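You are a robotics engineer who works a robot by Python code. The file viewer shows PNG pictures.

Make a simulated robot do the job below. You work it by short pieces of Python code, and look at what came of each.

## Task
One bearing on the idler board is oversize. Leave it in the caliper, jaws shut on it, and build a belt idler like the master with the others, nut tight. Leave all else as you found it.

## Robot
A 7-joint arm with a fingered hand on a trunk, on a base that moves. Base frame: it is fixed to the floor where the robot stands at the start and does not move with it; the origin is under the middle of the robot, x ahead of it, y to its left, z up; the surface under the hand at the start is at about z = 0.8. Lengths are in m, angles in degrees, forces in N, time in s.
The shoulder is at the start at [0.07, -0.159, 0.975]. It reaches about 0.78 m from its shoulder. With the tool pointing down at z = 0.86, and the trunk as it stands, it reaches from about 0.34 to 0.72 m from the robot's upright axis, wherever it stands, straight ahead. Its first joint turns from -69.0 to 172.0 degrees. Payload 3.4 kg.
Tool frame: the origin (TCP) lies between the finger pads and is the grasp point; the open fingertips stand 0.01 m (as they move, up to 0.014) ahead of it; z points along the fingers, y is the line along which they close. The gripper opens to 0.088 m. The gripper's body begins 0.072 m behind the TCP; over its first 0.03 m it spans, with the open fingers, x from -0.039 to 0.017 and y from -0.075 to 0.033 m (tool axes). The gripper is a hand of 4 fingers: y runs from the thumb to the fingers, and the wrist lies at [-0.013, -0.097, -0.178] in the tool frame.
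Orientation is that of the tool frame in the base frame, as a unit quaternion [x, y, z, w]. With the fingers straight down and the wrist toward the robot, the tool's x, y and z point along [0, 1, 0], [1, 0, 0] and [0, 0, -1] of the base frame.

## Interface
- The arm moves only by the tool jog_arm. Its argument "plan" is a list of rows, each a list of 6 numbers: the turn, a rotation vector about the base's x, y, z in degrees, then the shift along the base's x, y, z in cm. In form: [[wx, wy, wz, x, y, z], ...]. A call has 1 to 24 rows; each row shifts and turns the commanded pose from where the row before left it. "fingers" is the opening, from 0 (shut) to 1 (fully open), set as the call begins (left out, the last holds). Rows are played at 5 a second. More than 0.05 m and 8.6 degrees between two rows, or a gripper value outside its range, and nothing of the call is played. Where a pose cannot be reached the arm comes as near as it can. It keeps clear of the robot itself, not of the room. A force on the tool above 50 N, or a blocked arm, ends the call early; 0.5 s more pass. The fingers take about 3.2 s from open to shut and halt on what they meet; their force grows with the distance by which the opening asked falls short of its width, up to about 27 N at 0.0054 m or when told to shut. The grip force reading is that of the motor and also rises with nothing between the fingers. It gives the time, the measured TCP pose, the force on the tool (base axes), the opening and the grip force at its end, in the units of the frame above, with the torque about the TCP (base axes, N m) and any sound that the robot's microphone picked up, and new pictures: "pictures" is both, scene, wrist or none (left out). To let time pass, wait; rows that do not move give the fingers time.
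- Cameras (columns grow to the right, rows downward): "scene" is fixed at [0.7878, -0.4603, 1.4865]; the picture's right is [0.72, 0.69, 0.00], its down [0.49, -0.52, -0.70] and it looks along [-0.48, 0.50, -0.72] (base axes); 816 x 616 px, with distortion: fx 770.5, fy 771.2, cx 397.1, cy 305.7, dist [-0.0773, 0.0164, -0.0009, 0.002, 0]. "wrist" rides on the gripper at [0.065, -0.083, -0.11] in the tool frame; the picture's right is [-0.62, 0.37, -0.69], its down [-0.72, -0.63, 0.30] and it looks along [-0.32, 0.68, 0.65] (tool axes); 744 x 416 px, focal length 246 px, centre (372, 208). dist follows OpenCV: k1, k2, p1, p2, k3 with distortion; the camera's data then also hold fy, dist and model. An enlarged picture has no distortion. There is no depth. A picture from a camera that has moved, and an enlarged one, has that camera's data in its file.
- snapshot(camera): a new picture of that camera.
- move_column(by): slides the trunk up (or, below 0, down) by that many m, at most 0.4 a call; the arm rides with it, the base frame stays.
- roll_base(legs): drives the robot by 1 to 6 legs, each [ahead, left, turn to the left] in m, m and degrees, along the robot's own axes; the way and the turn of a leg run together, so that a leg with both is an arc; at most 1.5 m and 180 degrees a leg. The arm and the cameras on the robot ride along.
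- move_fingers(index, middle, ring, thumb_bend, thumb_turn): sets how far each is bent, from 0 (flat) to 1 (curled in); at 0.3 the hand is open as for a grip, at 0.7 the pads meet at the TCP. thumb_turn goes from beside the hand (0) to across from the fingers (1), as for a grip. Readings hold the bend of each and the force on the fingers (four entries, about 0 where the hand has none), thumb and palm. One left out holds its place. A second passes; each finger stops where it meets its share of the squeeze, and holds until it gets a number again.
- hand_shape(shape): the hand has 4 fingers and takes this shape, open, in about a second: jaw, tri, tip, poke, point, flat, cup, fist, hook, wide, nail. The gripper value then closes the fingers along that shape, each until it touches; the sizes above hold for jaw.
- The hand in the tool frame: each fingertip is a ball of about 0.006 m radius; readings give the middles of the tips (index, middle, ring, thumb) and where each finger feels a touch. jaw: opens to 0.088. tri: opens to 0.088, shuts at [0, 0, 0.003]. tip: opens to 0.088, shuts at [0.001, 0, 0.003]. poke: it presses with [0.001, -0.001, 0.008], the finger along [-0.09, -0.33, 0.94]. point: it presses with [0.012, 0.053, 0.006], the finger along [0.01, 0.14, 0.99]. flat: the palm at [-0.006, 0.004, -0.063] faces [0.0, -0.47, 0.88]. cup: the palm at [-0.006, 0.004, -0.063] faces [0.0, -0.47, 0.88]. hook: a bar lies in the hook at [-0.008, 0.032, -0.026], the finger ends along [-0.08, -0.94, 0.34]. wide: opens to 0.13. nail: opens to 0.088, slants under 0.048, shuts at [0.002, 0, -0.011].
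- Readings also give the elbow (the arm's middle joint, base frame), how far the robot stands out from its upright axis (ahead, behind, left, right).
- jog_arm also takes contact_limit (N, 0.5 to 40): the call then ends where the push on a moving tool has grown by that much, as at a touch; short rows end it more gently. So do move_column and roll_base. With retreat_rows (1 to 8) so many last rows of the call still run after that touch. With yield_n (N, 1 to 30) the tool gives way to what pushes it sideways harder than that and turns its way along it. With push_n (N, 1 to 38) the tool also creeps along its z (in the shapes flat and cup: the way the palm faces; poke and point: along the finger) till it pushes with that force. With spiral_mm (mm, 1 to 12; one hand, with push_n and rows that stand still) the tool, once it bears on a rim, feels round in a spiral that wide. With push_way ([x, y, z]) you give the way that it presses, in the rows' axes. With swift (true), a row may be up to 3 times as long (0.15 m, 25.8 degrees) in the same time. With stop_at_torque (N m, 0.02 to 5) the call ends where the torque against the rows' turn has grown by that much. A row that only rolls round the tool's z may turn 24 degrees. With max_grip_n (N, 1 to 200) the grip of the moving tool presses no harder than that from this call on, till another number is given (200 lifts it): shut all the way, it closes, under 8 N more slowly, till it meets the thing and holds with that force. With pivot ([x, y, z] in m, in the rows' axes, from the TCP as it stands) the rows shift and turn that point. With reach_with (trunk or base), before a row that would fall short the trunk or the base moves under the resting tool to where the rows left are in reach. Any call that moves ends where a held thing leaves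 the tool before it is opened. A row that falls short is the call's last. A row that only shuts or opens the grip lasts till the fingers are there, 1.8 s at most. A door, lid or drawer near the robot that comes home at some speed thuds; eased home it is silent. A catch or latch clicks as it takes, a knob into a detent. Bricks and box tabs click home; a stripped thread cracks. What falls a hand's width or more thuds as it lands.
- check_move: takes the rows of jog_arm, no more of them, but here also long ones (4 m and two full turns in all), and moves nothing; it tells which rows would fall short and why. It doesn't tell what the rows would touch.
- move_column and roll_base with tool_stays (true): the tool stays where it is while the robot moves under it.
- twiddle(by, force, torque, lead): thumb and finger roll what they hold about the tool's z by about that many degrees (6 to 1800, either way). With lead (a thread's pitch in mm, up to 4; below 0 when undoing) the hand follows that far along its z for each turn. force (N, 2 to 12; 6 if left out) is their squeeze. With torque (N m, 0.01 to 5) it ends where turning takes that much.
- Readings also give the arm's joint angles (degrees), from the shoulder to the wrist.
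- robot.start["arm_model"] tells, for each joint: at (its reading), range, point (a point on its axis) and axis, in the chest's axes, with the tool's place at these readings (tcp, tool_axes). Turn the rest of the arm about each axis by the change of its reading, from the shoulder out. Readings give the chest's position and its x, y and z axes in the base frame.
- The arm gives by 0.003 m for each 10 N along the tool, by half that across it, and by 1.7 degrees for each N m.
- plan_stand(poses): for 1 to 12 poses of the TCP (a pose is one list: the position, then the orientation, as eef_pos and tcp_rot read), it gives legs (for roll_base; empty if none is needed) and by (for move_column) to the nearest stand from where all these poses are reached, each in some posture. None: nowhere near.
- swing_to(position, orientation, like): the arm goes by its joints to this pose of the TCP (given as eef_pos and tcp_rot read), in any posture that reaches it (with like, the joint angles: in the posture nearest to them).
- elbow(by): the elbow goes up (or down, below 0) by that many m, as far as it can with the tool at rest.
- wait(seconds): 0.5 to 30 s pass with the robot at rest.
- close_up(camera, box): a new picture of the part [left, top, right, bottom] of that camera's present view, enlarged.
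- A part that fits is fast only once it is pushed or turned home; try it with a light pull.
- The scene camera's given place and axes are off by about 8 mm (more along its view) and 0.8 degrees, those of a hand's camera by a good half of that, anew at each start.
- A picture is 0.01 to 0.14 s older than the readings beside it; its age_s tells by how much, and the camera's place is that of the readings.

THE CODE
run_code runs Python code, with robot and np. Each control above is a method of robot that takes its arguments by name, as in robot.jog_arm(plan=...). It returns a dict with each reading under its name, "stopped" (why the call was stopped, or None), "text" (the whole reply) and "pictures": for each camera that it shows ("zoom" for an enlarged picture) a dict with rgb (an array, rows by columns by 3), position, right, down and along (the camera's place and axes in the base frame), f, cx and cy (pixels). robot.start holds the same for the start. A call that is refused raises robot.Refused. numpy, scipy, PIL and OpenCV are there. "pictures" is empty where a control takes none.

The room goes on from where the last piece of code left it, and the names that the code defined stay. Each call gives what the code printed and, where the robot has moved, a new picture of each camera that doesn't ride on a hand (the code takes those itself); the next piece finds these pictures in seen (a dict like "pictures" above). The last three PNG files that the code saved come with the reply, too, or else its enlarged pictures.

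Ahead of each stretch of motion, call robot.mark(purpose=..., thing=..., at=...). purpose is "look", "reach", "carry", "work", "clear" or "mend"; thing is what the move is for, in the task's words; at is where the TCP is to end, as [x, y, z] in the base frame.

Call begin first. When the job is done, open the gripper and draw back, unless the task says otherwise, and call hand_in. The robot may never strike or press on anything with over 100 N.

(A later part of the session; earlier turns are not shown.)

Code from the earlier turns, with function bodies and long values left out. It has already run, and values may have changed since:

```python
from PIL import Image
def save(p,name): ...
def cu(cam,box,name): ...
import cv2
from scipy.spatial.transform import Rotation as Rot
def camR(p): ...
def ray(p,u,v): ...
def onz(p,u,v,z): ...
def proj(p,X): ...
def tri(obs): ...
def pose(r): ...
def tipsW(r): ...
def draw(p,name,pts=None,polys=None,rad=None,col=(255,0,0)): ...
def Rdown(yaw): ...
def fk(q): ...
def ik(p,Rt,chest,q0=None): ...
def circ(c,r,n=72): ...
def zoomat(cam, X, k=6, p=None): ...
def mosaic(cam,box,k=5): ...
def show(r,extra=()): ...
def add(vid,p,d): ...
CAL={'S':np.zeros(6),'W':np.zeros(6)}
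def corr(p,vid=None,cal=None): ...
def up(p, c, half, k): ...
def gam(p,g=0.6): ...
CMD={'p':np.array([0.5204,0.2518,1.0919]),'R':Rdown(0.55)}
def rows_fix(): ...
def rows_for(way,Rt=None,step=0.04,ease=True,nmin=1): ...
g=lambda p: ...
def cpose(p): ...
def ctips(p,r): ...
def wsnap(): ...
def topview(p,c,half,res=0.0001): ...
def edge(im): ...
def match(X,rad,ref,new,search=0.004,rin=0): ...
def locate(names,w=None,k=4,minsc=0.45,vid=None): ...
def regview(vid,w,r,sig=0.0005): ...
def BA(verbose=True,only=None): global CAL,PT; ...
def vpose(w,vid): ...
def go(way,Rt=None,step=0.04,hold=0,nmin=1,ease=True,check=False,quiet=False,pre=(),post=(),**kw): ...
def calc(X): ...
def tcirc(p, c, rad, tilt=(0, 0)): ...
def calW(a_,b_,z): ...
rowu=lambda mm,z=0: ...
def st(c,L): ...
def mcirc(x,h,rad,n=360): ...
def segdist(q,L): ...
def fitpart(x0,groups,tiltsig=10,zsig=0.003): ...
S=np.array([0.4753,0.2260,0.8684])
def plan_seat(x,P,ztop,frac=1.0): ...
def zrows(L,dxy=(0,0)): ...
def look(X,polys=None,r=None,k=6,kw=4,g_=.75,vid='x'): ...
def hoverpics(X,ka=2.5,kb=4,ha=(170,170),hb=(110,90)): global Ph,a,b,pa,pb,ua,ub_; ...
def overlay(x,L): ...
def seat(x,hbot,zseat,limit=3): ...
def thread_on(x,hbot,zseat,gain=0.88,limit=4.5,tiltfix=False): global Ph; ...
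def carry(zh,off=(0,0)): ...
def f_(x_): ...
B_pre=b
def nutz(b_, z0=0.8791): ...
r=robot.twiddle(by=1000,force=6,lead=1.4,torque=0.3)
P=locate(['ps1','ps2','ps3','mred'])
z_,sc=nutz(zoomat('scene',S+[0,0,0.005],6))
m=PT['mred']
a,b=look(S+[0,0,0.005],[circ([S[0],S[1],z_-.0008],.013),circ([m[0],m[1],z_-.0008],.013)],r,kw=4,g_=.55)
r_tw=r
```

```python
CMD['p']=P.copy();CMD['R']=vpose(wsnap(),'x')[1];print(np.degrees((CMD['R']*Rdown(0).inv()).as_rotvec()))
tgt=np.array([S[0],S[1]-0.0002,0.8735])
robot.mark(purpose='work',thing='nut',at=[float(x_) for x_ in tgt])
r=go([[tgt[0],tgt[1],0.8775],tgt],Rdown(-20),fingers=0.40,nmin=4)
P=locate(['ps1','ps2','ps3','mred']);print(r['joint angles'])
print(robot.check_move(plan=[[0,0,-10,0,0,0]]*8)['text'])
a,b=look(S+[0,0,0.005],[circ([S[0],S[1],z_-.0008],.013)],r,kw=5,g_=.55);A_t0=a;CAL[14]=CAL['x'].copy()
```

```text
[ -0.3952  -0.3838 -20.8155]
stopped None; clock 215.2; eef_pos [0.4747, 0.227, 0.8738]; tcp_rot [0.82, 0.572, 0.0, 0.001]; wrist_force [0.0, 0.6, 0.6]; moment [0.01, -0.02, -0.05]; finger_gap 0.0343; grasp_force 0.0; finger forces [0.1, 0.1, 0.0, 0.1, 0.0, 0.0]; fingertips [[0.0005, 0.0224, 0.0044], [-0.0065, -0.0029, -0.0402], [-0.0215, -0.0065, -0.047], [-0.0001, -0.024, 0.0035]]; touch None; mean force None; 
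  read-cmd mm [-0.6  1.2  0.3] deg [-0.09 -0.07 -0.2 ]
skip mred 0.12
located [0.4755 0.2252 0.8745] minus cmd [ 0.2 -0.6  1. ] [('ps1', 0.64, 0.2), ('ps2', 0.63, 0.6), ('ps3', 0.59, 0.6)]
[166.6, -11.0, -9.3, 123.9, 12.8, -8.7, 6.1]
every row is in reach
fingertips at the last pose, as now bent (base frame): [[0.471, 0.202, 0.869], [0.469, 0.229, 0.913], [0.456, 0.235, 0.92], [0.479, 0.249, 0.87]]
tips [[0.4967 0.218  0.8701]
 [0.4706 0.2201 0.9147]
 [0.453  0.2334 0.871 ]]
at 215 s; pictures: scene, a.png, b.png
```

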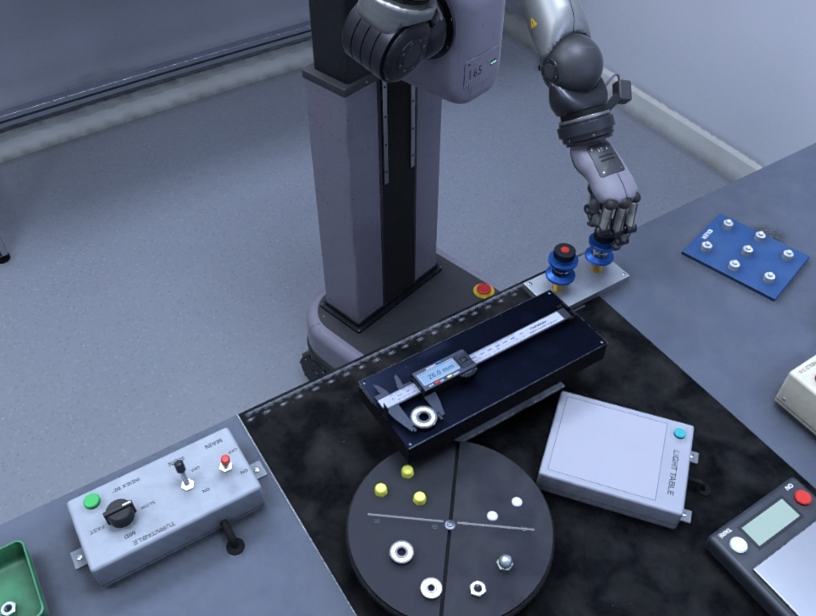

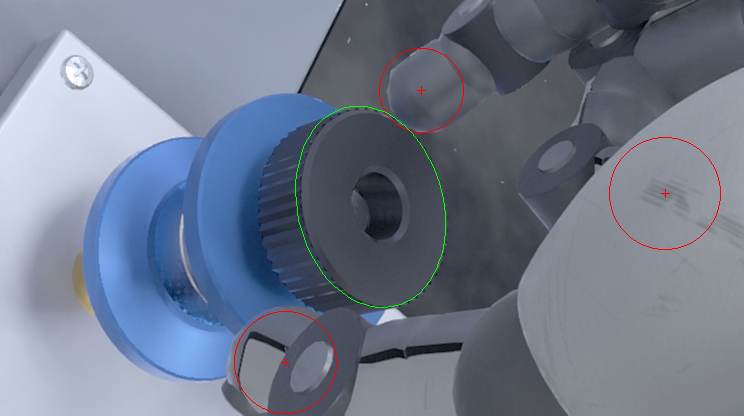

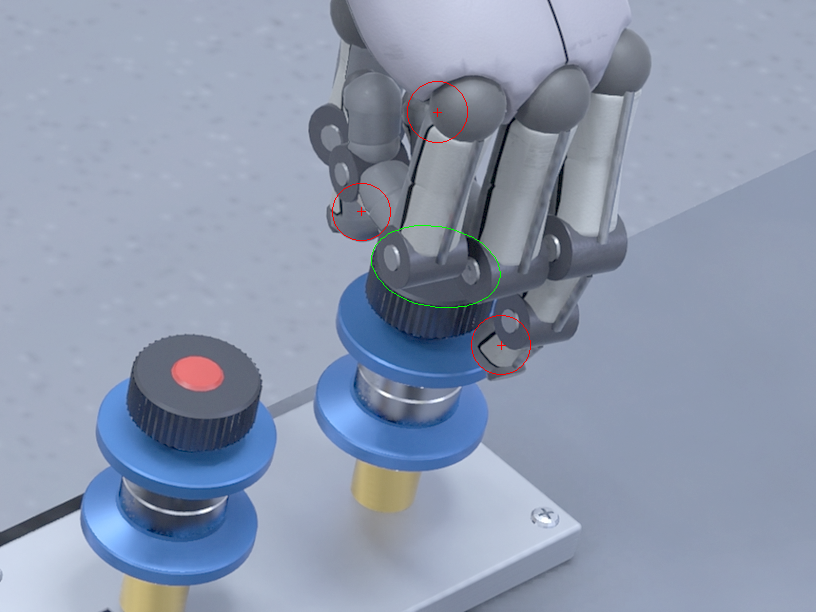

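```python
r=robot.jog_arm(plan=[[0,0,0,0,0.02,-0.08]]+[[0]*6]*3,fingers=0.0,max_grip_n=20);show(r,['touch','mean force'])
ff=r['finger forces'];assert min(ff[0],ff[4])>6
K0=zoomat('scene',S+[0,0,0.005],6)
r=robot.jog_arm(plan=[[0,0,-3,0,0,0]]*12,stop_at_torque=0.3);print(r['text']);print(r['stopped'])
print(np.degrees((pose(r)[1]*Rdown(0).inv()).as_rotvec()))
P=locate(['ps1','ps2','ps3'],minsc=.35)
a,b=look(S+[0,0,0.005],[circ([S[0],S[1],z_-.0008],.013)],None,kw=5,g_=.55)
```

```text
stopped None; clock 217.2; eef_pos [0.4754, 0.2261, 0.8724]; tcp_rot [0.82, 0.572, 0.001, 0.002]; wrist_force [1.3, -0.7, -0.4]; moment [0.03, -0.01, -0.03]; finger_gap 0.0186; grasp_force 20.2; finger forces [18.7, 0.0, 0.1, 0.0, 17.9, 0.0]; fingertips [[0.0002, 0.0154, 0.0021], [-0.0068, -0.0028, -0.049], [-0.0204, -0.0063, -0.0541], [0.0006, -0.0165, 0.0014]]; touch [[0.0018, 0.0119, 0.003], None, None, [0.0005, -0.0131, 0.0016]]; mean force [1.11, -0.39, -0.12]; 
clock: 223.1
eef_pos: [0.4746, 0.2219, 0.8712]
tcp_rot: [0.955, 0.297, -0.002, 0.002]
wrist_force: [-5.3, -4.2, 0.3]
moment: [-0.01, 0.01, 0.21]
finger_gap: 0.0176
grasp_force: 19.5
shape: tip
bend: [0.63, 1.0, 1.0, 0.6, 1.0]
finger forces: [18.9, 0.1, 0.1, 0.0, 21.9, 0.1]
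fingertips: [[-0.0001, 0.0126, 0.0025], [-0.0072, -0.001, -0.0502], [-0.0211, -0.0035, -0.0547], [-0.0028, -0.0167, 0.002]]
touch: [[0.0001, 0.0118, 0.0029], -, -, [-0.0016, -0.0141, 0.0023]]
joint angles: [153.7, 29.0, 26.1, 116.4, -83.5, -69.3, 115.8]
elbow: [0.2061, 0.1393, 1.1881]
joints allow a turn about the tool's z of: [150.0, -260.0]
trunk travel left (down, up): [-0.598, 0.242]
robot x, y, heading: [-0.0039, 0.4221, 0.6]
stands out: [0.508, 0.225, 0.248, 0.357]
chest position: [-0.0017, 0.4196, 0.9746]
chest axes: [[1.0, 0.0087, 0.0003], [-0.0087, 1.0, 0.0019], [-0.0003, -0.0019, 1.0]]
None
[ -0.3371   0.     -55.449 ]
skip ps1 0.16
skip ps3 0.31
located [0.4745 0.223  0.872 ] minus cmd [-0.8 -2.8 -1.5] [('ps2', 0.39, 0.0)]
at 223 s; pictures: scene, a.png, b.png
```

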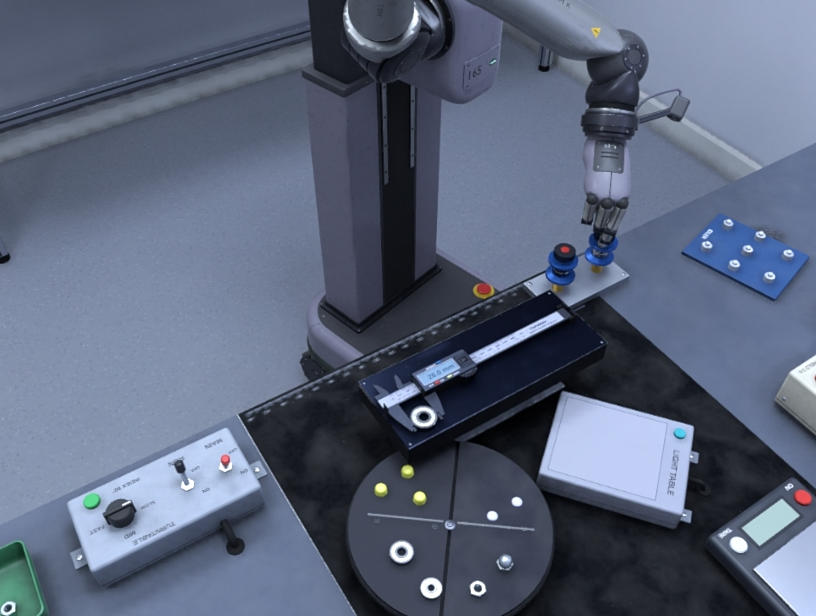

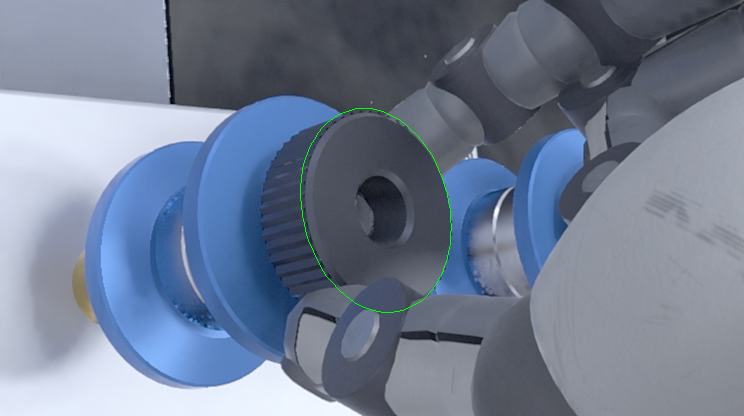

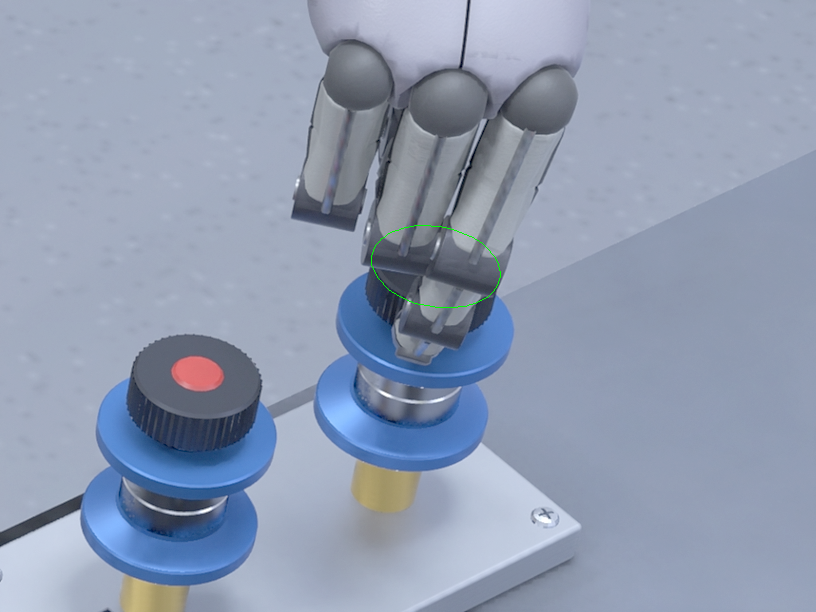

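```python
def unwrap(b_,a0=215,a1=275,zt=0.87435):
    p=corr(b_);an=np.radians(np.arange(a0,a1,0.1));hs=np.linspace(0.002,0.0085,40)
    X=np.array([[S[0]+.013*np.cos(t),S[1]+.013*np.sin(t),zt-h] for h in hs for t in an]);uv=proj(p,X).reshape(40,-1,2).astype(np.float32)
    return cv2.remap(np.asarray(p['rgb']).astype(np.float32).mean(2),uv[...,0],uv[...,1],cv2.INTER_CUBIC)
def avgzoom(n=4):
    L=[zoomat('scene',S+[0,0,0.005],6) for _ in range(n)];q=dict(L[0]);q['rgb']=np.mean([np.asarray(l['rgb'],float) for l in L],0);return q
K=[avgzoom()]
for i in range(3):
    r=robot.jog_arm(plan=[[0,0,-2.5,0,0,0]]*2,stop_at_torque=0.15);show(r,['touch'])
    print('  yaw',np.degrees((pose(r)[1]*Rdown(0).inv()).as_rotvec())[2],[l for l in r['text'].split('\n') if 'sound' in l or 'hear' in l])
    K.append(avgzoom())
    if r['moment'][2]>0.31 or r['stopped']: break
ims=[np.tile(unwrap(k).mean(0),(50,1)) for k in K];im=np.vstack(ims);im=(im-im.min())/(np.percentile(im,97)-im.min())
Image.fromarray((np.clip(im,0,1)*255).astype(np.uint8)).save('a.png')
Image.fromarray(np.hstack([gam(up(k,(400,300),(45,45),3),.45)['rgb'] for k in K])).save('b.png')
```

```text
stopped None; clock 223.9; eef_pos [0.4709, 0.2224, 0.8713]; tcp_rot [0.968, 0.252, -0.004, 0.002]; wrist_force [-8.9, -5.5, 0.6]; moment [-0.06, -0.01, 0.18]; finger_gap 0.0175; grasp_force 19.8; finger forces [15.9, 0.0, 0.0, 0.1, 20.6, 0.0]; fingertips [[-0.0001, 0.0126, 0.0025], [-0.0072, -0.001, -0.0502], [-0.0211, -0.0035, -0.0547], [-0.0018, -0.0161, 0.0022]]; touch [[0.0008, 0.0117, 0.0032], None, None, [0.0003, -0.0126, 0.0028]]; 
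  yaw -60.81566652000453 []
stopped None; clock 224.7; eef_pos [0.4704, 0.2225, 0.8714]; tcp_rot [0.977, 0.213, -0.002, 0.001]; wrist_force [-10.0, -5.5, 0.5]; moment [-0.02, -0.01, 0.24]; finger_gap 0.017; grasp_force 19.8; finger forces [16.3, 0.1, 0.1, 0.0, 21.9, 0.0]; fingertips [[-0.0001, 0.0126, 0.0025], [-0.0072, -0.001, -0.0502], [-0.0211, -0.0035, -0.0547], [-0.0018, -0.0161, 0.0022]]; touch [[0.0009, 0.0095, 0.0027], None, None, [-0.0015, -0.0127, 0.0012]]; 
  yaw -65.40217568049897 []
stopped None; clock 225.4; eef_pos [0.4668, 0.2223, 0.8722]; tcp_rot [0.986, 0.166, -0.004, 0.001]; wrist_force [-15.3, -5.0, -0.2]; moment [-0.01, -0.01, 0.21]; finger_gap 0.0169; grasp_force 20.1; finger forces [13.8, 0.0, 0.0, 0.0, 21.5, 0.1]; fingertips [[-0.0001, 0.0126, 0.0025], [-0.0072, -0.001, -0.0502], [-0.0211, -0.0035, -0.0547], [-0.0013, -0.0142, 0.001]]; touch [[0.0015, 0.0099, 0.0035], None, None, [0.0009, -0.0119, 0.0013]]; 
  yaw -70.88652130274403 []
at 225 s; pictures: scene, a.png, b.png
```

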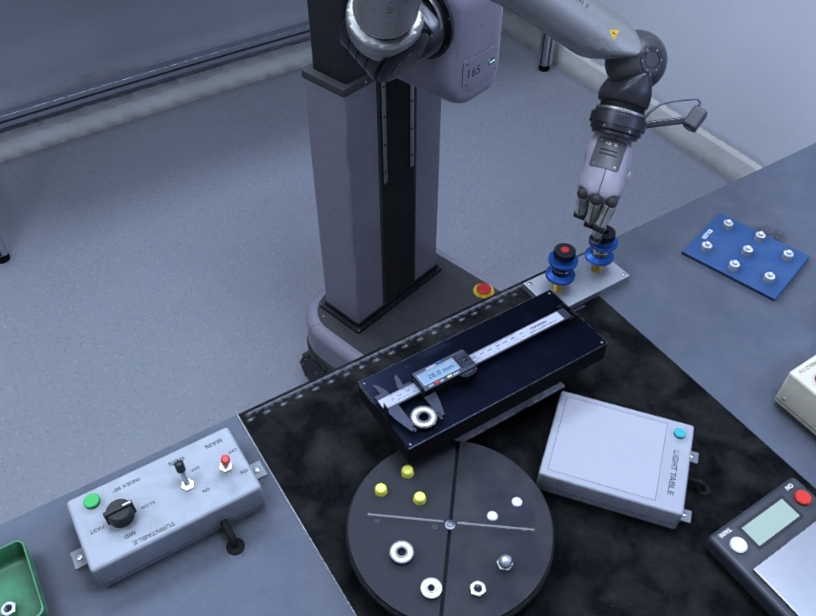

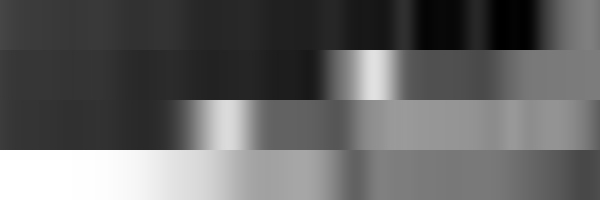

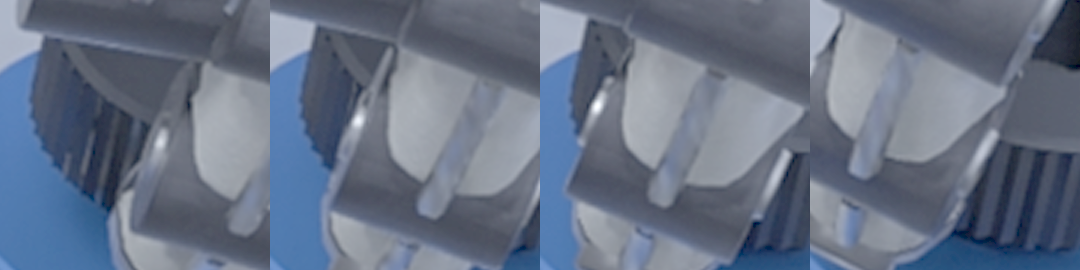

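```python
def crop(k,c,h,s,lo=10,hi=90):
    im=up(k,c,h,s)['rgb'].astype(float);return (np.clip((im-lo)/(hi-lo),0,1)**.7*255).astype(np.uint8)
Image.fromarray(np.hstack([crop(k,(388,300),(28,40),6,5,70) for k in (K0,K[0],K[1])])).save('a.png')
Image.fromarray(np.hstack([crop(k,(462,310),(42,35),4,5,70) for k in (K0,K[1],K[2],K[3])])).save('b.png')
a=zoomat('wrist',S+[0,0,0.005],4,corr(wsnap()));save(gam(a,.55),'c.png')
```

```text
at 225 s; pictures: a.png, b.png, c.png
```

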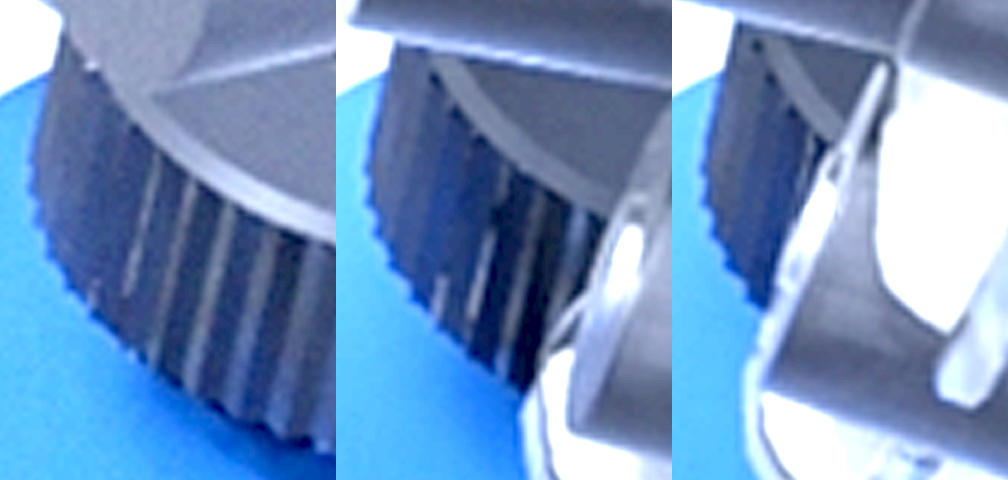

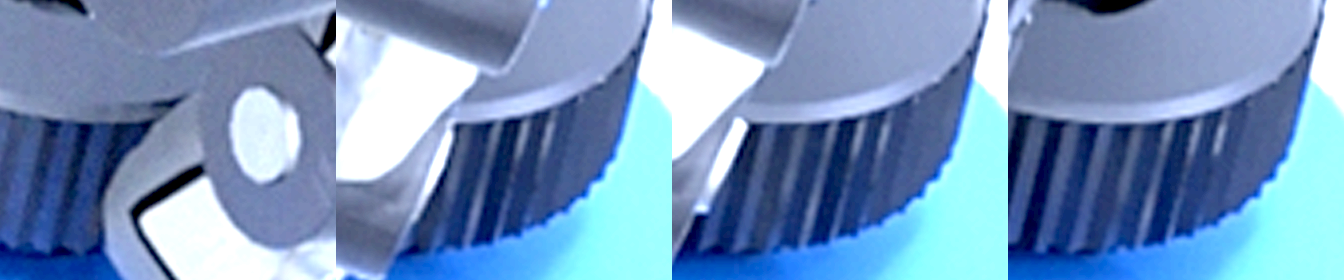

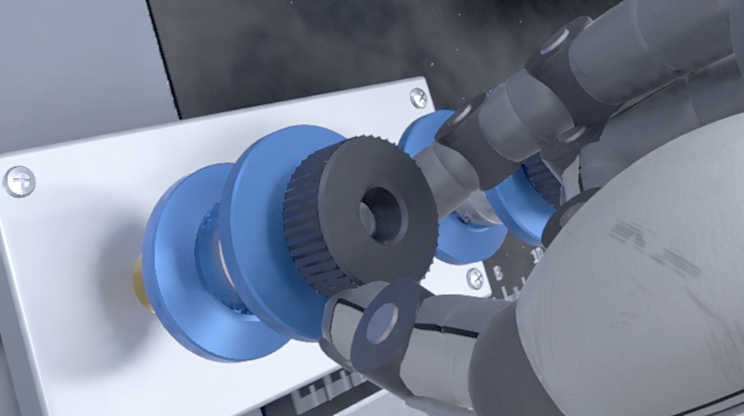

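```python
def edgeprof(b_,a0,a1,zt=0.87435):
    p=corr(b_);an=np.radians(np.arange(a0,a1,0.25));hs=np.linspace(0.0082,0.0108,20)
    X=np.array([[S[0]+.013*np.cos(t),S[1]+.013*np.sin(t),zt-h] for h in hs for t in an]);uv=proj(p,X).reshape(20,-1,2).astype(np.float32)
    im=cv2.remap(np.asarray(p['rgb']).astype(np.float32)[...,2],uv[...,0],uv[...,1],cv2.INTER_CUBIC)
    v=im.mean(0);v=v-np.polyval(np.polyfit(an-an.mean(),v,3),an-an.mean());return an,v
def phase(b_,a0,a1,N):
    an,v=edgeprof(b_,a0,a1);c=(v*np.hanning(len(v))*np.exp(1j*N*an)).sum();return round(float(np.degrees(np.angle(c))/N%(360/N)),2),round(float(abs(c)/len(v)),2)
print([(N,phase(K[3],295,350,N)[1]) for N in (36,40,44,48,52,56,60)])
for nme,k in (('K0',K0),('0',K[0]),('1',K[1]),('2',K[2]),('3',K[3])):
    print(nme,'left',phase(k,222,250,48),'mid',phase(k,245,272,48),'front',phase(k,290,312,48),'right',phase(k,320,355,48),'far right',phase(k,338,365,48))
```

```text
[(36, 0.09), (40, 0.18), (44, 0.47), (48, 0.55), (52, 0.33), (56, 0.03), (60, 0.13)]
K0 left (3.51, 0.62) mid (4.01, 0.25) front (4.17, 0.43) right (7.17, 0.16) far right (3.47, 0.3)
0 left (6.4, 0.64) mid (7.24, 1.01) front (6.35, 1.17) right (0.88, 1.01) far right (3.38, 0.78)
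1 left (6.72, 0.56) mid (2.14, 0.68) front (3.01, 0.23) right (3.21, 0.66) far right (3.47, 0.81)
2 left (0.14, 2.02) mid (5.73, 0.06) front (2.46, 1.23) right (3.2, 0.59) far right (3.45, 0.79)
3 left (4.87, 2.13) mid (6.13, 0.09) front (2.64, 1.01) right (3.1, 0.66) far right (3.43, 0.88)
at 225 s; pictures: none, as the robot has not moved
```

```python
robot.mark(purpose='mend',thing='nut',at=[float(S[0]),float(S[1]),0.873])
r=robot.jog_arm(plan=[[0]*6],fingers=0.36);show(r)
assert max(r['finger forces'])<1.0
w_=wsnap();CMD['p']=(np.array(r['eef_pos'])+cpose(w_)[0])/2;CMD['R']=Rot.concatenate([pose(r)[1],cpose(w_)[1]]).mean()
print(CMD['p'],np.degrees((CMD['R']*Rdown(0).inv()).as_rotvec()))
r=go([[S[0],S[1],0.898]],Rdown(-15),pre=[[0,0,0,0.15,0.05,0.7],[0,0,0,0.15,0.05,0.9]])
r=robot.hand_shape(shape='tri');show(r,['joint angles'])
P=locate(['ps1','ps2','ps3','mred'])
k=avgzoom();print([phase(k,*a_,48) for a_ in ((222,250),(245,272),(290,312),(320,355),(338,365))],nutz(k));KA=k
a,b=look(S+[0,0,0.005],[circ([S[0],S[1],z_-.0008],.013)],None,kw=3,g_=.55)
```

```text
stopped None; clock 227.3; eef_pos [0.472, 0.222, 0.8712]; tcp_rot [0.986, 0.165, -0.004, 0.0]; wrist_force [-0.2, -0.2, -0.2]; moment [0.0, 0.02, -0.01]; finger_gap 0.0302; grasp_force 0.1; finger forces [0.0, 0.0, 0.0, 0.0, 0.1, 0.1]; fingertips [[-0.0001, 0.0216, 0.004], [-0.0072, -0.0028, -0.0396], [-0.0211, -0.0062, -0.0473], [-0.0005, -0.0229, 0.0031]]; 
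[0.4713 0.2227 0.8713] [ -0.3287   0.3979 -70.8796]
stopped None; clock 230.0; eef_pos [0.479, 0.229, 0.8981]; tcp_rot [0.793, 0.609, 0.004, -0.001]; wrist_force [0.5, -0.1, 0.8]; moment [0.02, 0.03, 0.01]; finger_gap 0.031; grasp_force 0.0; finger forces [0.0, 0.0, 0.0, 0.0, 0.0, 0.0]; fingertips [[-0.0001, 0.0216, 0.004], [-0.0072, -0.0028, -0.0396], [-0.0211, -0.0062, -0.0473], [0.0008, -0.0222, 0.0019]]; touch None; mean force None; 
  read-cmd mm [3.7 3.  0.1] deg [ 0.37 -0.29  0.05]
stopped None; clock 230.9; eef_pos [0.479, 0.2287, 0.8981]; tcp_rot [0.794, 0.608, 0.004, -0.001]; wrist_force [0.1, 0.2, -0.2]; moment [0.01, 0.02, 0.01]; finger_gap 0.0815; grasp_force 0.1; finger forces [0.1, 0.0, 0.0, 0.1, 0.0, 0.0]; fingertips [[0.0068, 0.0492, 0.0022], [-0.0083, 0.0446, 0.0042], [-0.0211, -0.0062, -0.0473], [-0.0002, -0.0499, 0.0009]]; joint angles [160.2, 48.9, 27.7, 121.7, -93.3, -57.4, 75.8]; 
located [0.4798 0.2289 0.8995] minus cmd [4.5 2.9 1.5] [('ps1', 0.75, 0.5), ('ps2', 0.71, 0.2), ('ps3', 0.7, 0.3), ('mred', 0.61, 0.3)]
[(6.81, 1.16), (0.18, 0.71), (1.2, 0.49), (3.06, 0.53), (3.45, 0.86)] (np.float64(0.8743499999999997), np.float64(0.9718647002022996))
at 231 s; pictures: scene, a.png, b.png
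```

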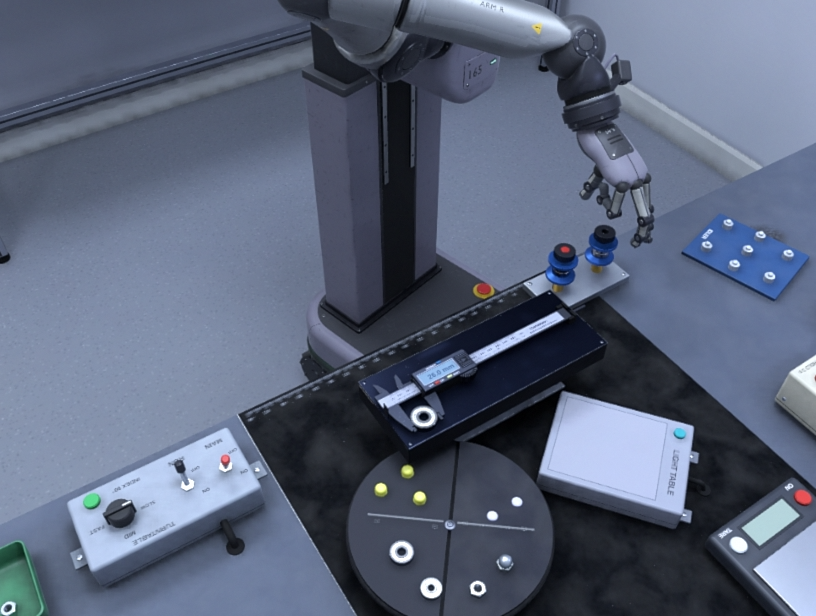

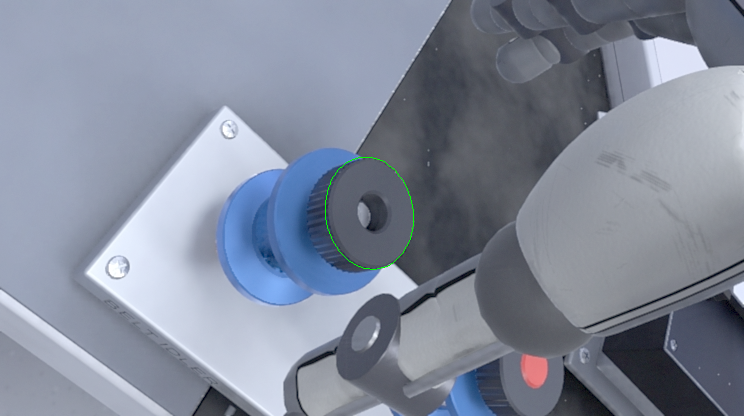

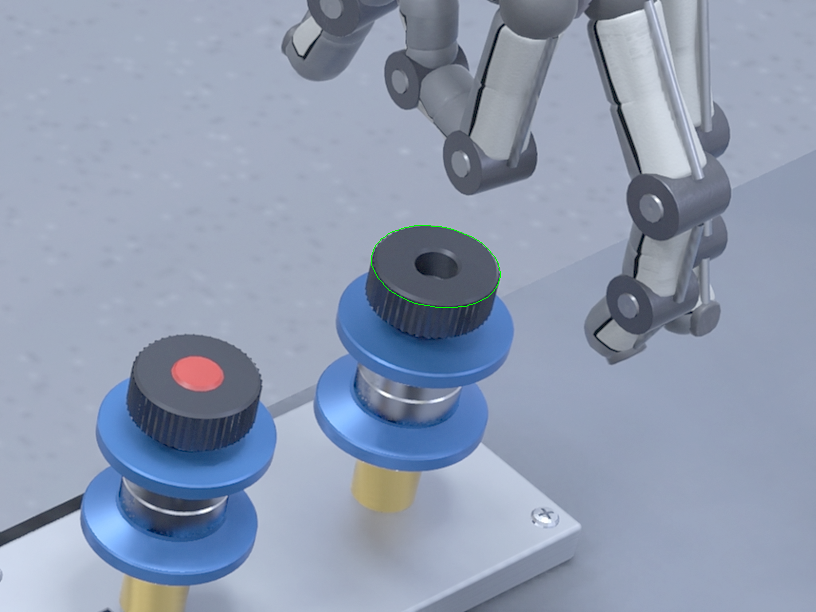

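```python
CMD['p']=np.array([0.4794,0.2289,0.8991]);CMD['R']=vpose(wsnap(),'x')[1]
tgt=np.array([S[0],S[1]-0.0002,0.8728])
robot.mark(purpose='work',thing='nut',at=[float(x_) for x_ in tgt])
r=go([[tgt[0],tgt[1],0.885],tgt],Rdown(25),fingers=0.36,nmin=9)
P=locate(['ps1','ps2','ps3','mred']);print(r['joint angles'])
a,b=look(S+[0,0,0.005],[circ([S[0],S[1],z_-.0008],.013)],r,kw=4,g_=.55)
```

```text
stopped None; clock 233.5; eef_pos [0.4756, 0.2259, 0.8719]; tcp_rot [0.538, 0.843, 0.003, -0.001]; wrist_force [-0.3, 0.6, 0.1]; moment [-0.04, 0.0, 0.01]; finger_gap 0.0308; grasp_force 0.1; finger forces [0.0, 0.0, 0.1, 0.0, 0.0, 0.0]; fingertips [[0.0073, 0.0213, 0.0032], [-0.0074, 0.0224, 0.0035], [-0.0211, -0.0062, -0.0473], [0.0005, -0.022, 0.003]]; touch None; mean force None; 
  read-cmd mm [ 0.3  0.1 -0.9] deg [ 0.35 -0.09 -0.09]
located [0.4751 0.2257 0.8726] minus cmd [-0.2 -0.1 -0.2] [('ps1', 0.86, 0.3), ('ps2', 0.56, 0.3), ('ps3', 0.74, 0.1), ('mred', 0.97, 0.6)]
[151.5, 68.6, 34.7, 118.3, -82.7, -49.2, 19.1]
tips [[0.4914 0.2413 0.8695]
 [0.4986 0.2285 0.8692]
 [0.455  0.217  0.8696]]
at 233 s; pictures: scene, a.png, b.png
```

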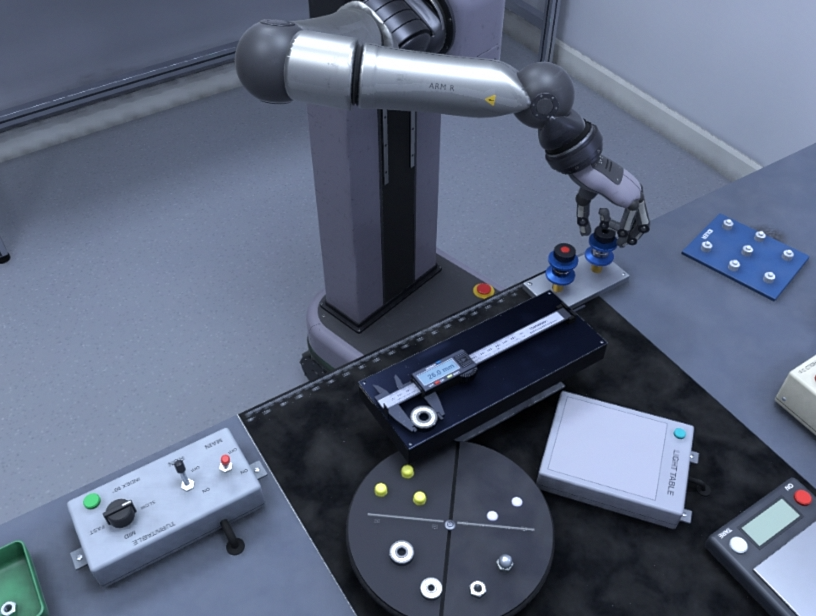

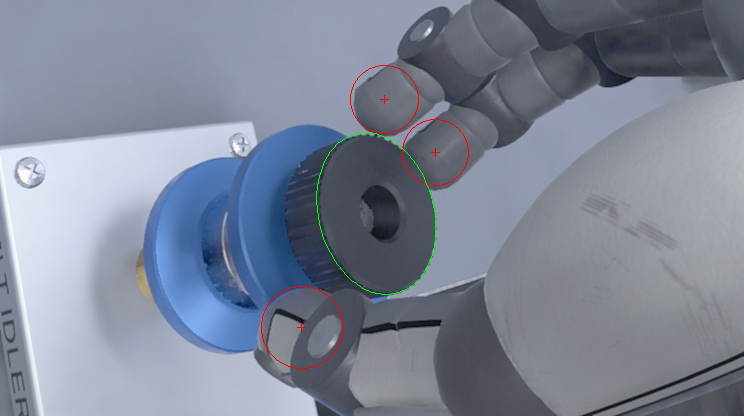

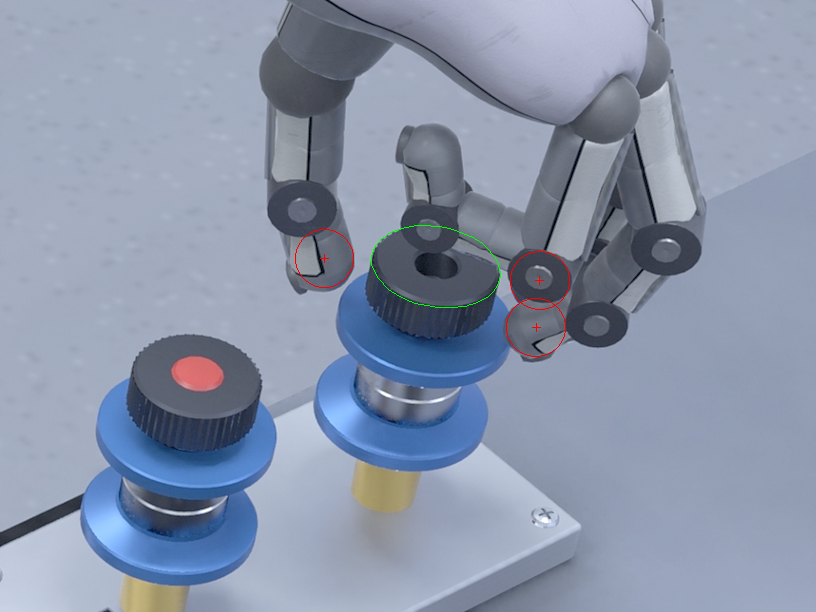

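```python
def kn():
    k=avgzoom();print('  knurl',[phase(k,*a_,48) for a_ in ((222,250),(245,272),(265,292),(290,312))]);return k
KB=[kn()]
r=robot.jog_arm(plan=[[0]*6]*3,fingers=0.0,max_grip_n=200);show(r,['touch','mean force'])
ff=r['finger forces'];assert min(ff[0],ff[1],ff[4])>5
KB.append(kn())
r=robot.jog_arm(plan=[[0,0,-2.5,0,0,0]]*6);show(r,['touch']);print([k for k in r if k not in r_tw])
KB.append(kn())
P=locate(['ps1','ps2','ps3','mred'])
a,b=look(S+[0,0,0.005],None,None,kw=4,g_=.55)
```

```text
knurl [(6.94, 0.93), (0.64, 0.25), (1.7, 0.43), (1.62, 0.39)]
stopped None; clock 235.3; eef_pos [0.4743, 0.225, 0.8723]; tcp_rot [0.539, 0.843, 0.003, -0.001]; wrist_force [-2.0, -1.9, 0.2]; moment [0.0, 0.02, 0.01]; finger_gap 0.0171; grasp_force 27.4; finger forces [10.3, 9.3, 0.1, 0.1, 21.0, 0.0]; fingertips [[0.0079, 0.0145, 0.002], [-0.0075, 0.0146, 0.0033], [-0.0215, -0.0055, -0.0533], [0.0003, -0.0144, 0.002]]; touch [[0.0074, 0.0123, 0.0025], [-0.0056, 0.0121, 0.0028], None, [0.0008, -0.0122, 0.0012]]; mean force [-0.48, -0.59, 0.04]; 
  knurl [(7.12, 0.84), (0.61, 0.13), (1.55, 0.42), (2.32, 0.43)]
stopped None; clock 237.0; eef_pos [0.4755, 0.2258, 0.8716]; tcp_rot [0.64, 0.768, 0.006, 0.001]; wrist_force [-2.0, 3.3, 0.2]; moment [0.01, 0.02, 0.19]; finger_gap 0.0155; grasp_force 26.6; finger forces [13.5, 11.1, 0.1, 0.0, 25.9, 0.0]; fingertips [[0.0076, 0.0138, 0.0026], [-0.0082, 0.0151, 0.0026], [-0.0212, -0.0044, -0.0544], [-0.0039, -0.0149, 0.0019]]; touch [[0.0059, 0.0123, 0.0033], [-0.0069, 0.0125, 0.0024], None, [-0.0022, -0.0117, 0.0019]]; 
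['touch', "joints allow a turn about the tool's z of"]
  knurl [(7.02, 0.76), (0.29, 0.36), (1.17, 0.44), (0.68, 0.31)]
located [0.4748 0.226  0.8724] minus cmd [-0.5  0.2 -0.4] [('ps1', 0.89, 0.1), ('ps2', 0.82, 0.1), ('ps3', 0.85, 0.3), ('mred', 0.96, 0.4)]
at 237 s; pictures: scene, a.png, b.png
```

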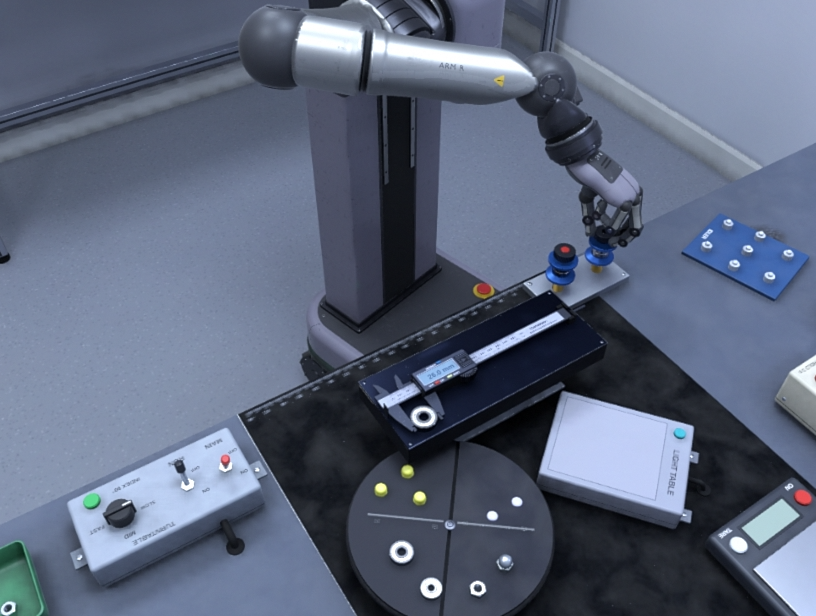

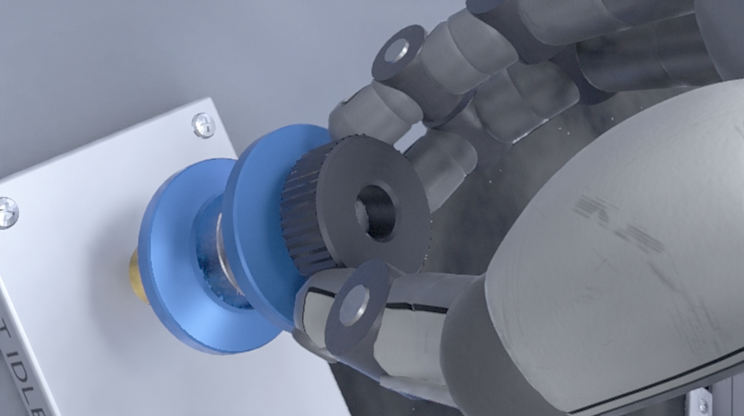

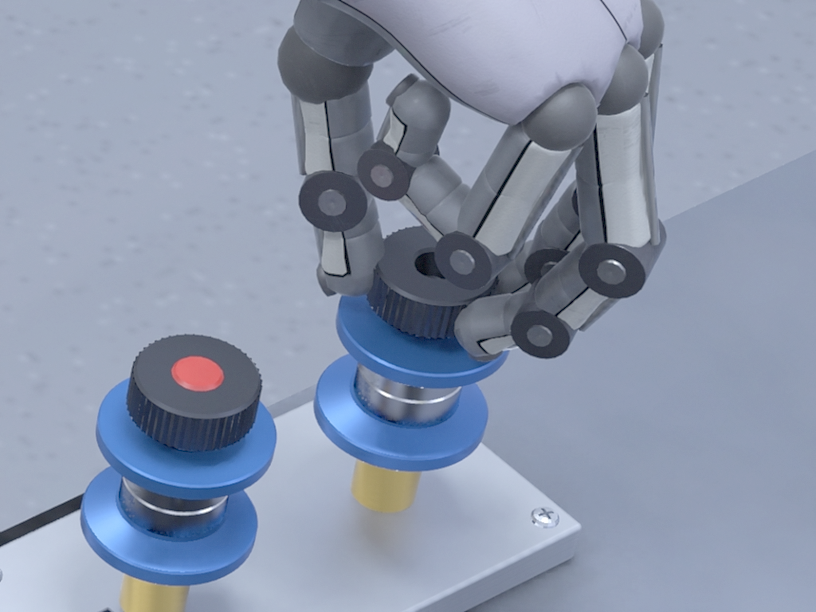

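```python
r=robot.jog_arm(plan=[[0,0,-2.75,0,0,0]]*4);show(r,['touch']);print([k for k in r if k not in r_tw])
KB.append(kn())
P=locate(['ps1','ps2','ps3','mred'])
a,b=look(S+[0,0,0.005],None,None,kw=4,g_=.55)
Image.fromarray(np.hstack([crop(k,(400,305),(36,40),4,5,70) for k in KB[1:]])).save('c.png')
```

```text
stopped None; clock 238.3; eef_pos [0.4762, 0.2222, 0.8713]; tcp_rot [0.712, 0.702, 0.003, 0.002]; wrist_force [-1.3, -1.5, -0.1]; moment [0.02, -0.04, 0.21]; finger_gap 0.0152; grasp_force 27.6; finger forces [15.0, 9.4, 0.1, 0.1, 26.9, 0.1]; fingertips [[0.0058, 0.0155, 0.0028], [-0.0063, 0.0129, 0.0031], [-0.0212, -0.0044, -0.0544], [-0.0021, -0.015, 0.0023]]; touch [[0.0065, 0.0131, 0.0031], [-0.0044, 0.0106, 0.003], None, [-0.0009, -0.012, 0.0021]]; 
['touch', "joints allow a turn about the tool's z of"]
  knurl [(5.69, 0.62), (6.44, 0.23), (0.03, 0.33), (6.38, 0.85)]
located [0.4753 0.2231 0.8728] minus cmd [-0.  -2.7 -0. ] [('ps1', 0.84, 0.2), ('ps2', 0.83, 0.5), ('ps3', 0.85, 0.1), ('mred', 0.94, 0.2)]
at 238 s; pictures: scene, a.png, b.png, c.png
```

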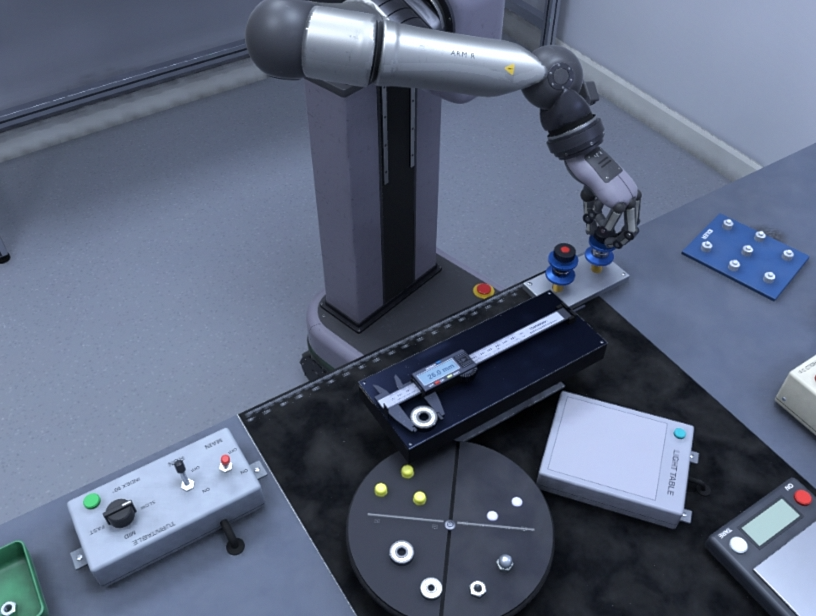

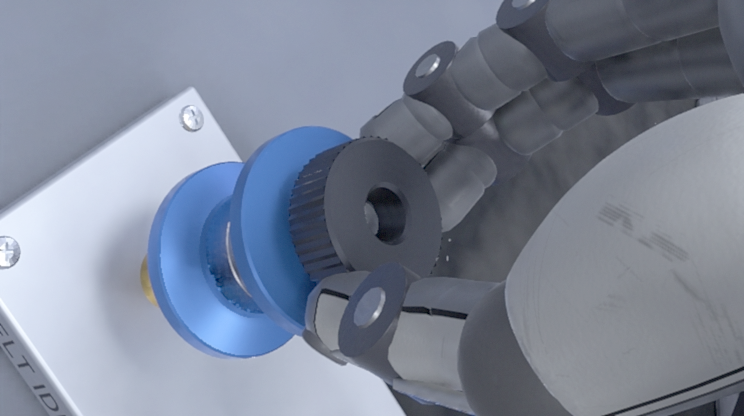

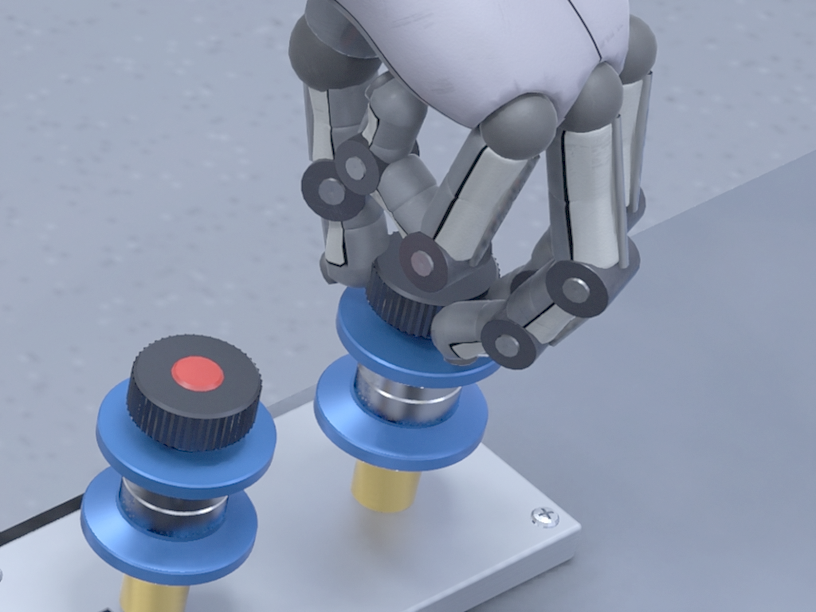

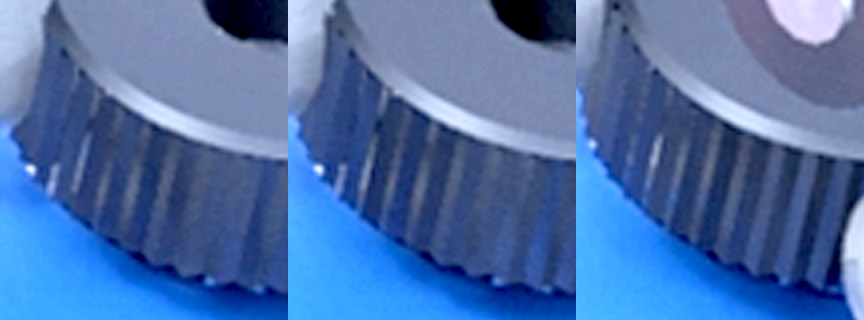

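```python
r=robot.jog_arm(plan=[[0,0,-2,0,0.05,0]]*2);show(r,['touch']);print([k for k in r if k not in r_tw])
KB.append(kn())
P=locate(['ps1','ps2','ps3','mred'])
Image.fromarray(np.hstack([crop(k,(400,305),(36,40),5,5,70) for k in KB[-2:]])).save('c.png')
```

```text
stopped None; clock 239.2; eef_pos [0.4746, 0.2236, 0.8725]; tcp_rot [0.736, 0.677, 0.004, 0.001]; wrist_force [-2.6, -5.5, 0.3]; moment [-0.02, -0.02, 0.25]; finger_gap 0.0148; grasp_force 26.7; finger forces [13.8, 10.4, 0.0, 0.0, 28.3, 0.0]; fingertips [[0.0058, 0.0155, 0.0028], [-0.0063, 0.0129, 0.0031], [-0.0212, -0.0044, -0.0544], [-0.0021, -0.015, 0.0023]]; touch [[0.0054, 0.0124, 0.0031], [-0.0053, 0.0101, 0.0032], None, [-0.0025, -0.012, 0.002]]; 
['touch', "joints allow a turn about the tool's z of"]
  knurl [(4.82, 0.59), (4.68, 0.07), (2.15, 0.16), (5.06, 1.48)]
located [0.4753 0.2236 0.8727] minus cmd [-0.  -2.2 -0.1] [('ps1', 0.76, 0.3), ('ps2', 0.8, 0.4), ('ps3', 0.79, 0.2), ('mred', 0.92, 0.3)]
at 239 s; pictures: scene, c.png
```

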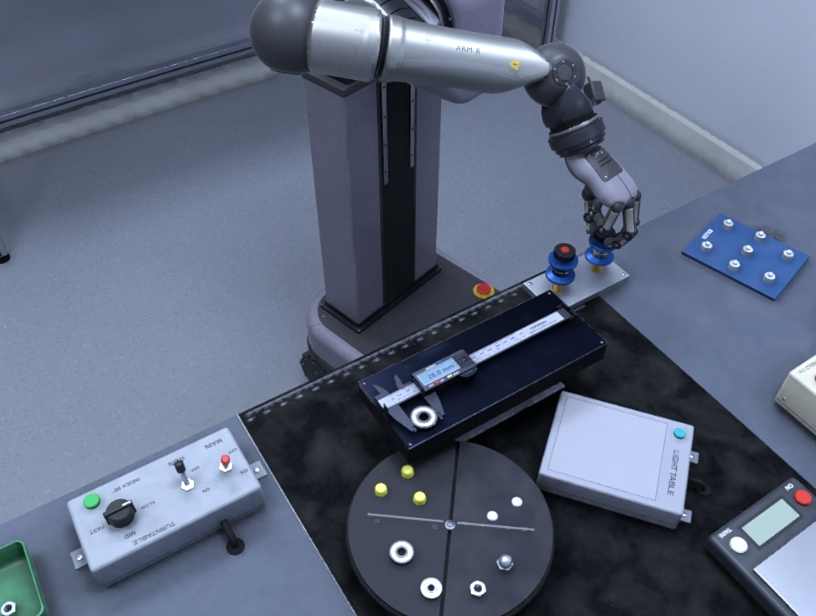

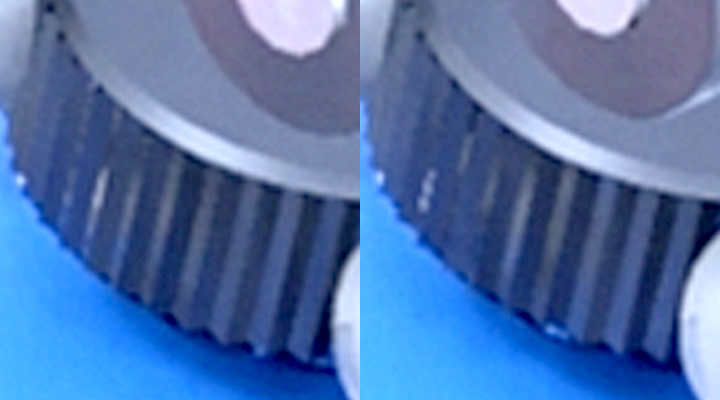

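```python
r=robot.jog_arm(plan=[[0,0,-2.7,0,0.04,0]]*3);show(r,['touch']);print([k for k in r if k not in r_tw])
KB.append(kn())
P=locate(['ps1','ps2','ps3','mred'])
Image.fromarray(np.hstack([crop(k,(400,305),(36,40),5,5,70) for k in KB[-2:]])).save('c.png')
```

```text
stopped None; clock 240.3; eef_pos [0.4744, 0.2241, 0.8724]; tcp_rot [0.782, 0.623, 0.002, 0.002]; wrist_force [-3.3, -9.2, 0.6]; moment [-0.04, -0.04, 0.31]; finger_gap 0.0148; grasp_force 26.9; finger forces [14.0, 12.2, 0.0, 0.0, 29.9, 0.0]; fingertips [[0.0058, 0.0155, 0.0028], [-0.0063, 0.0129, 0.0031], [-0.0212, -0.0044, -0.0544], [-0.0026, -0.0148, 0.0018]]; touch [[0.0052, 0.0125, 0.0026], [-0.0047, 0.0116, 0.003], None, [-0.002, -0.0115, 0.0025]]; 
['touch', "joints allow a turn about the tool's z of"]
  knurl [(6.59, 0.75), (6.93, 0.15), (0.02, 0.64), (6.12, 0.91)]
located [0.4751 0.2243 0.8726] minus cmd [-0.2 -1.5 -0.2] [('ps1', 0.73, 0.1), ('ps2', 0.76, 0.3), ('ps3', 0.71, 0.2), ('mred', 0.82, 0.3)]
at 240 s; pictures: scene, c.png
```

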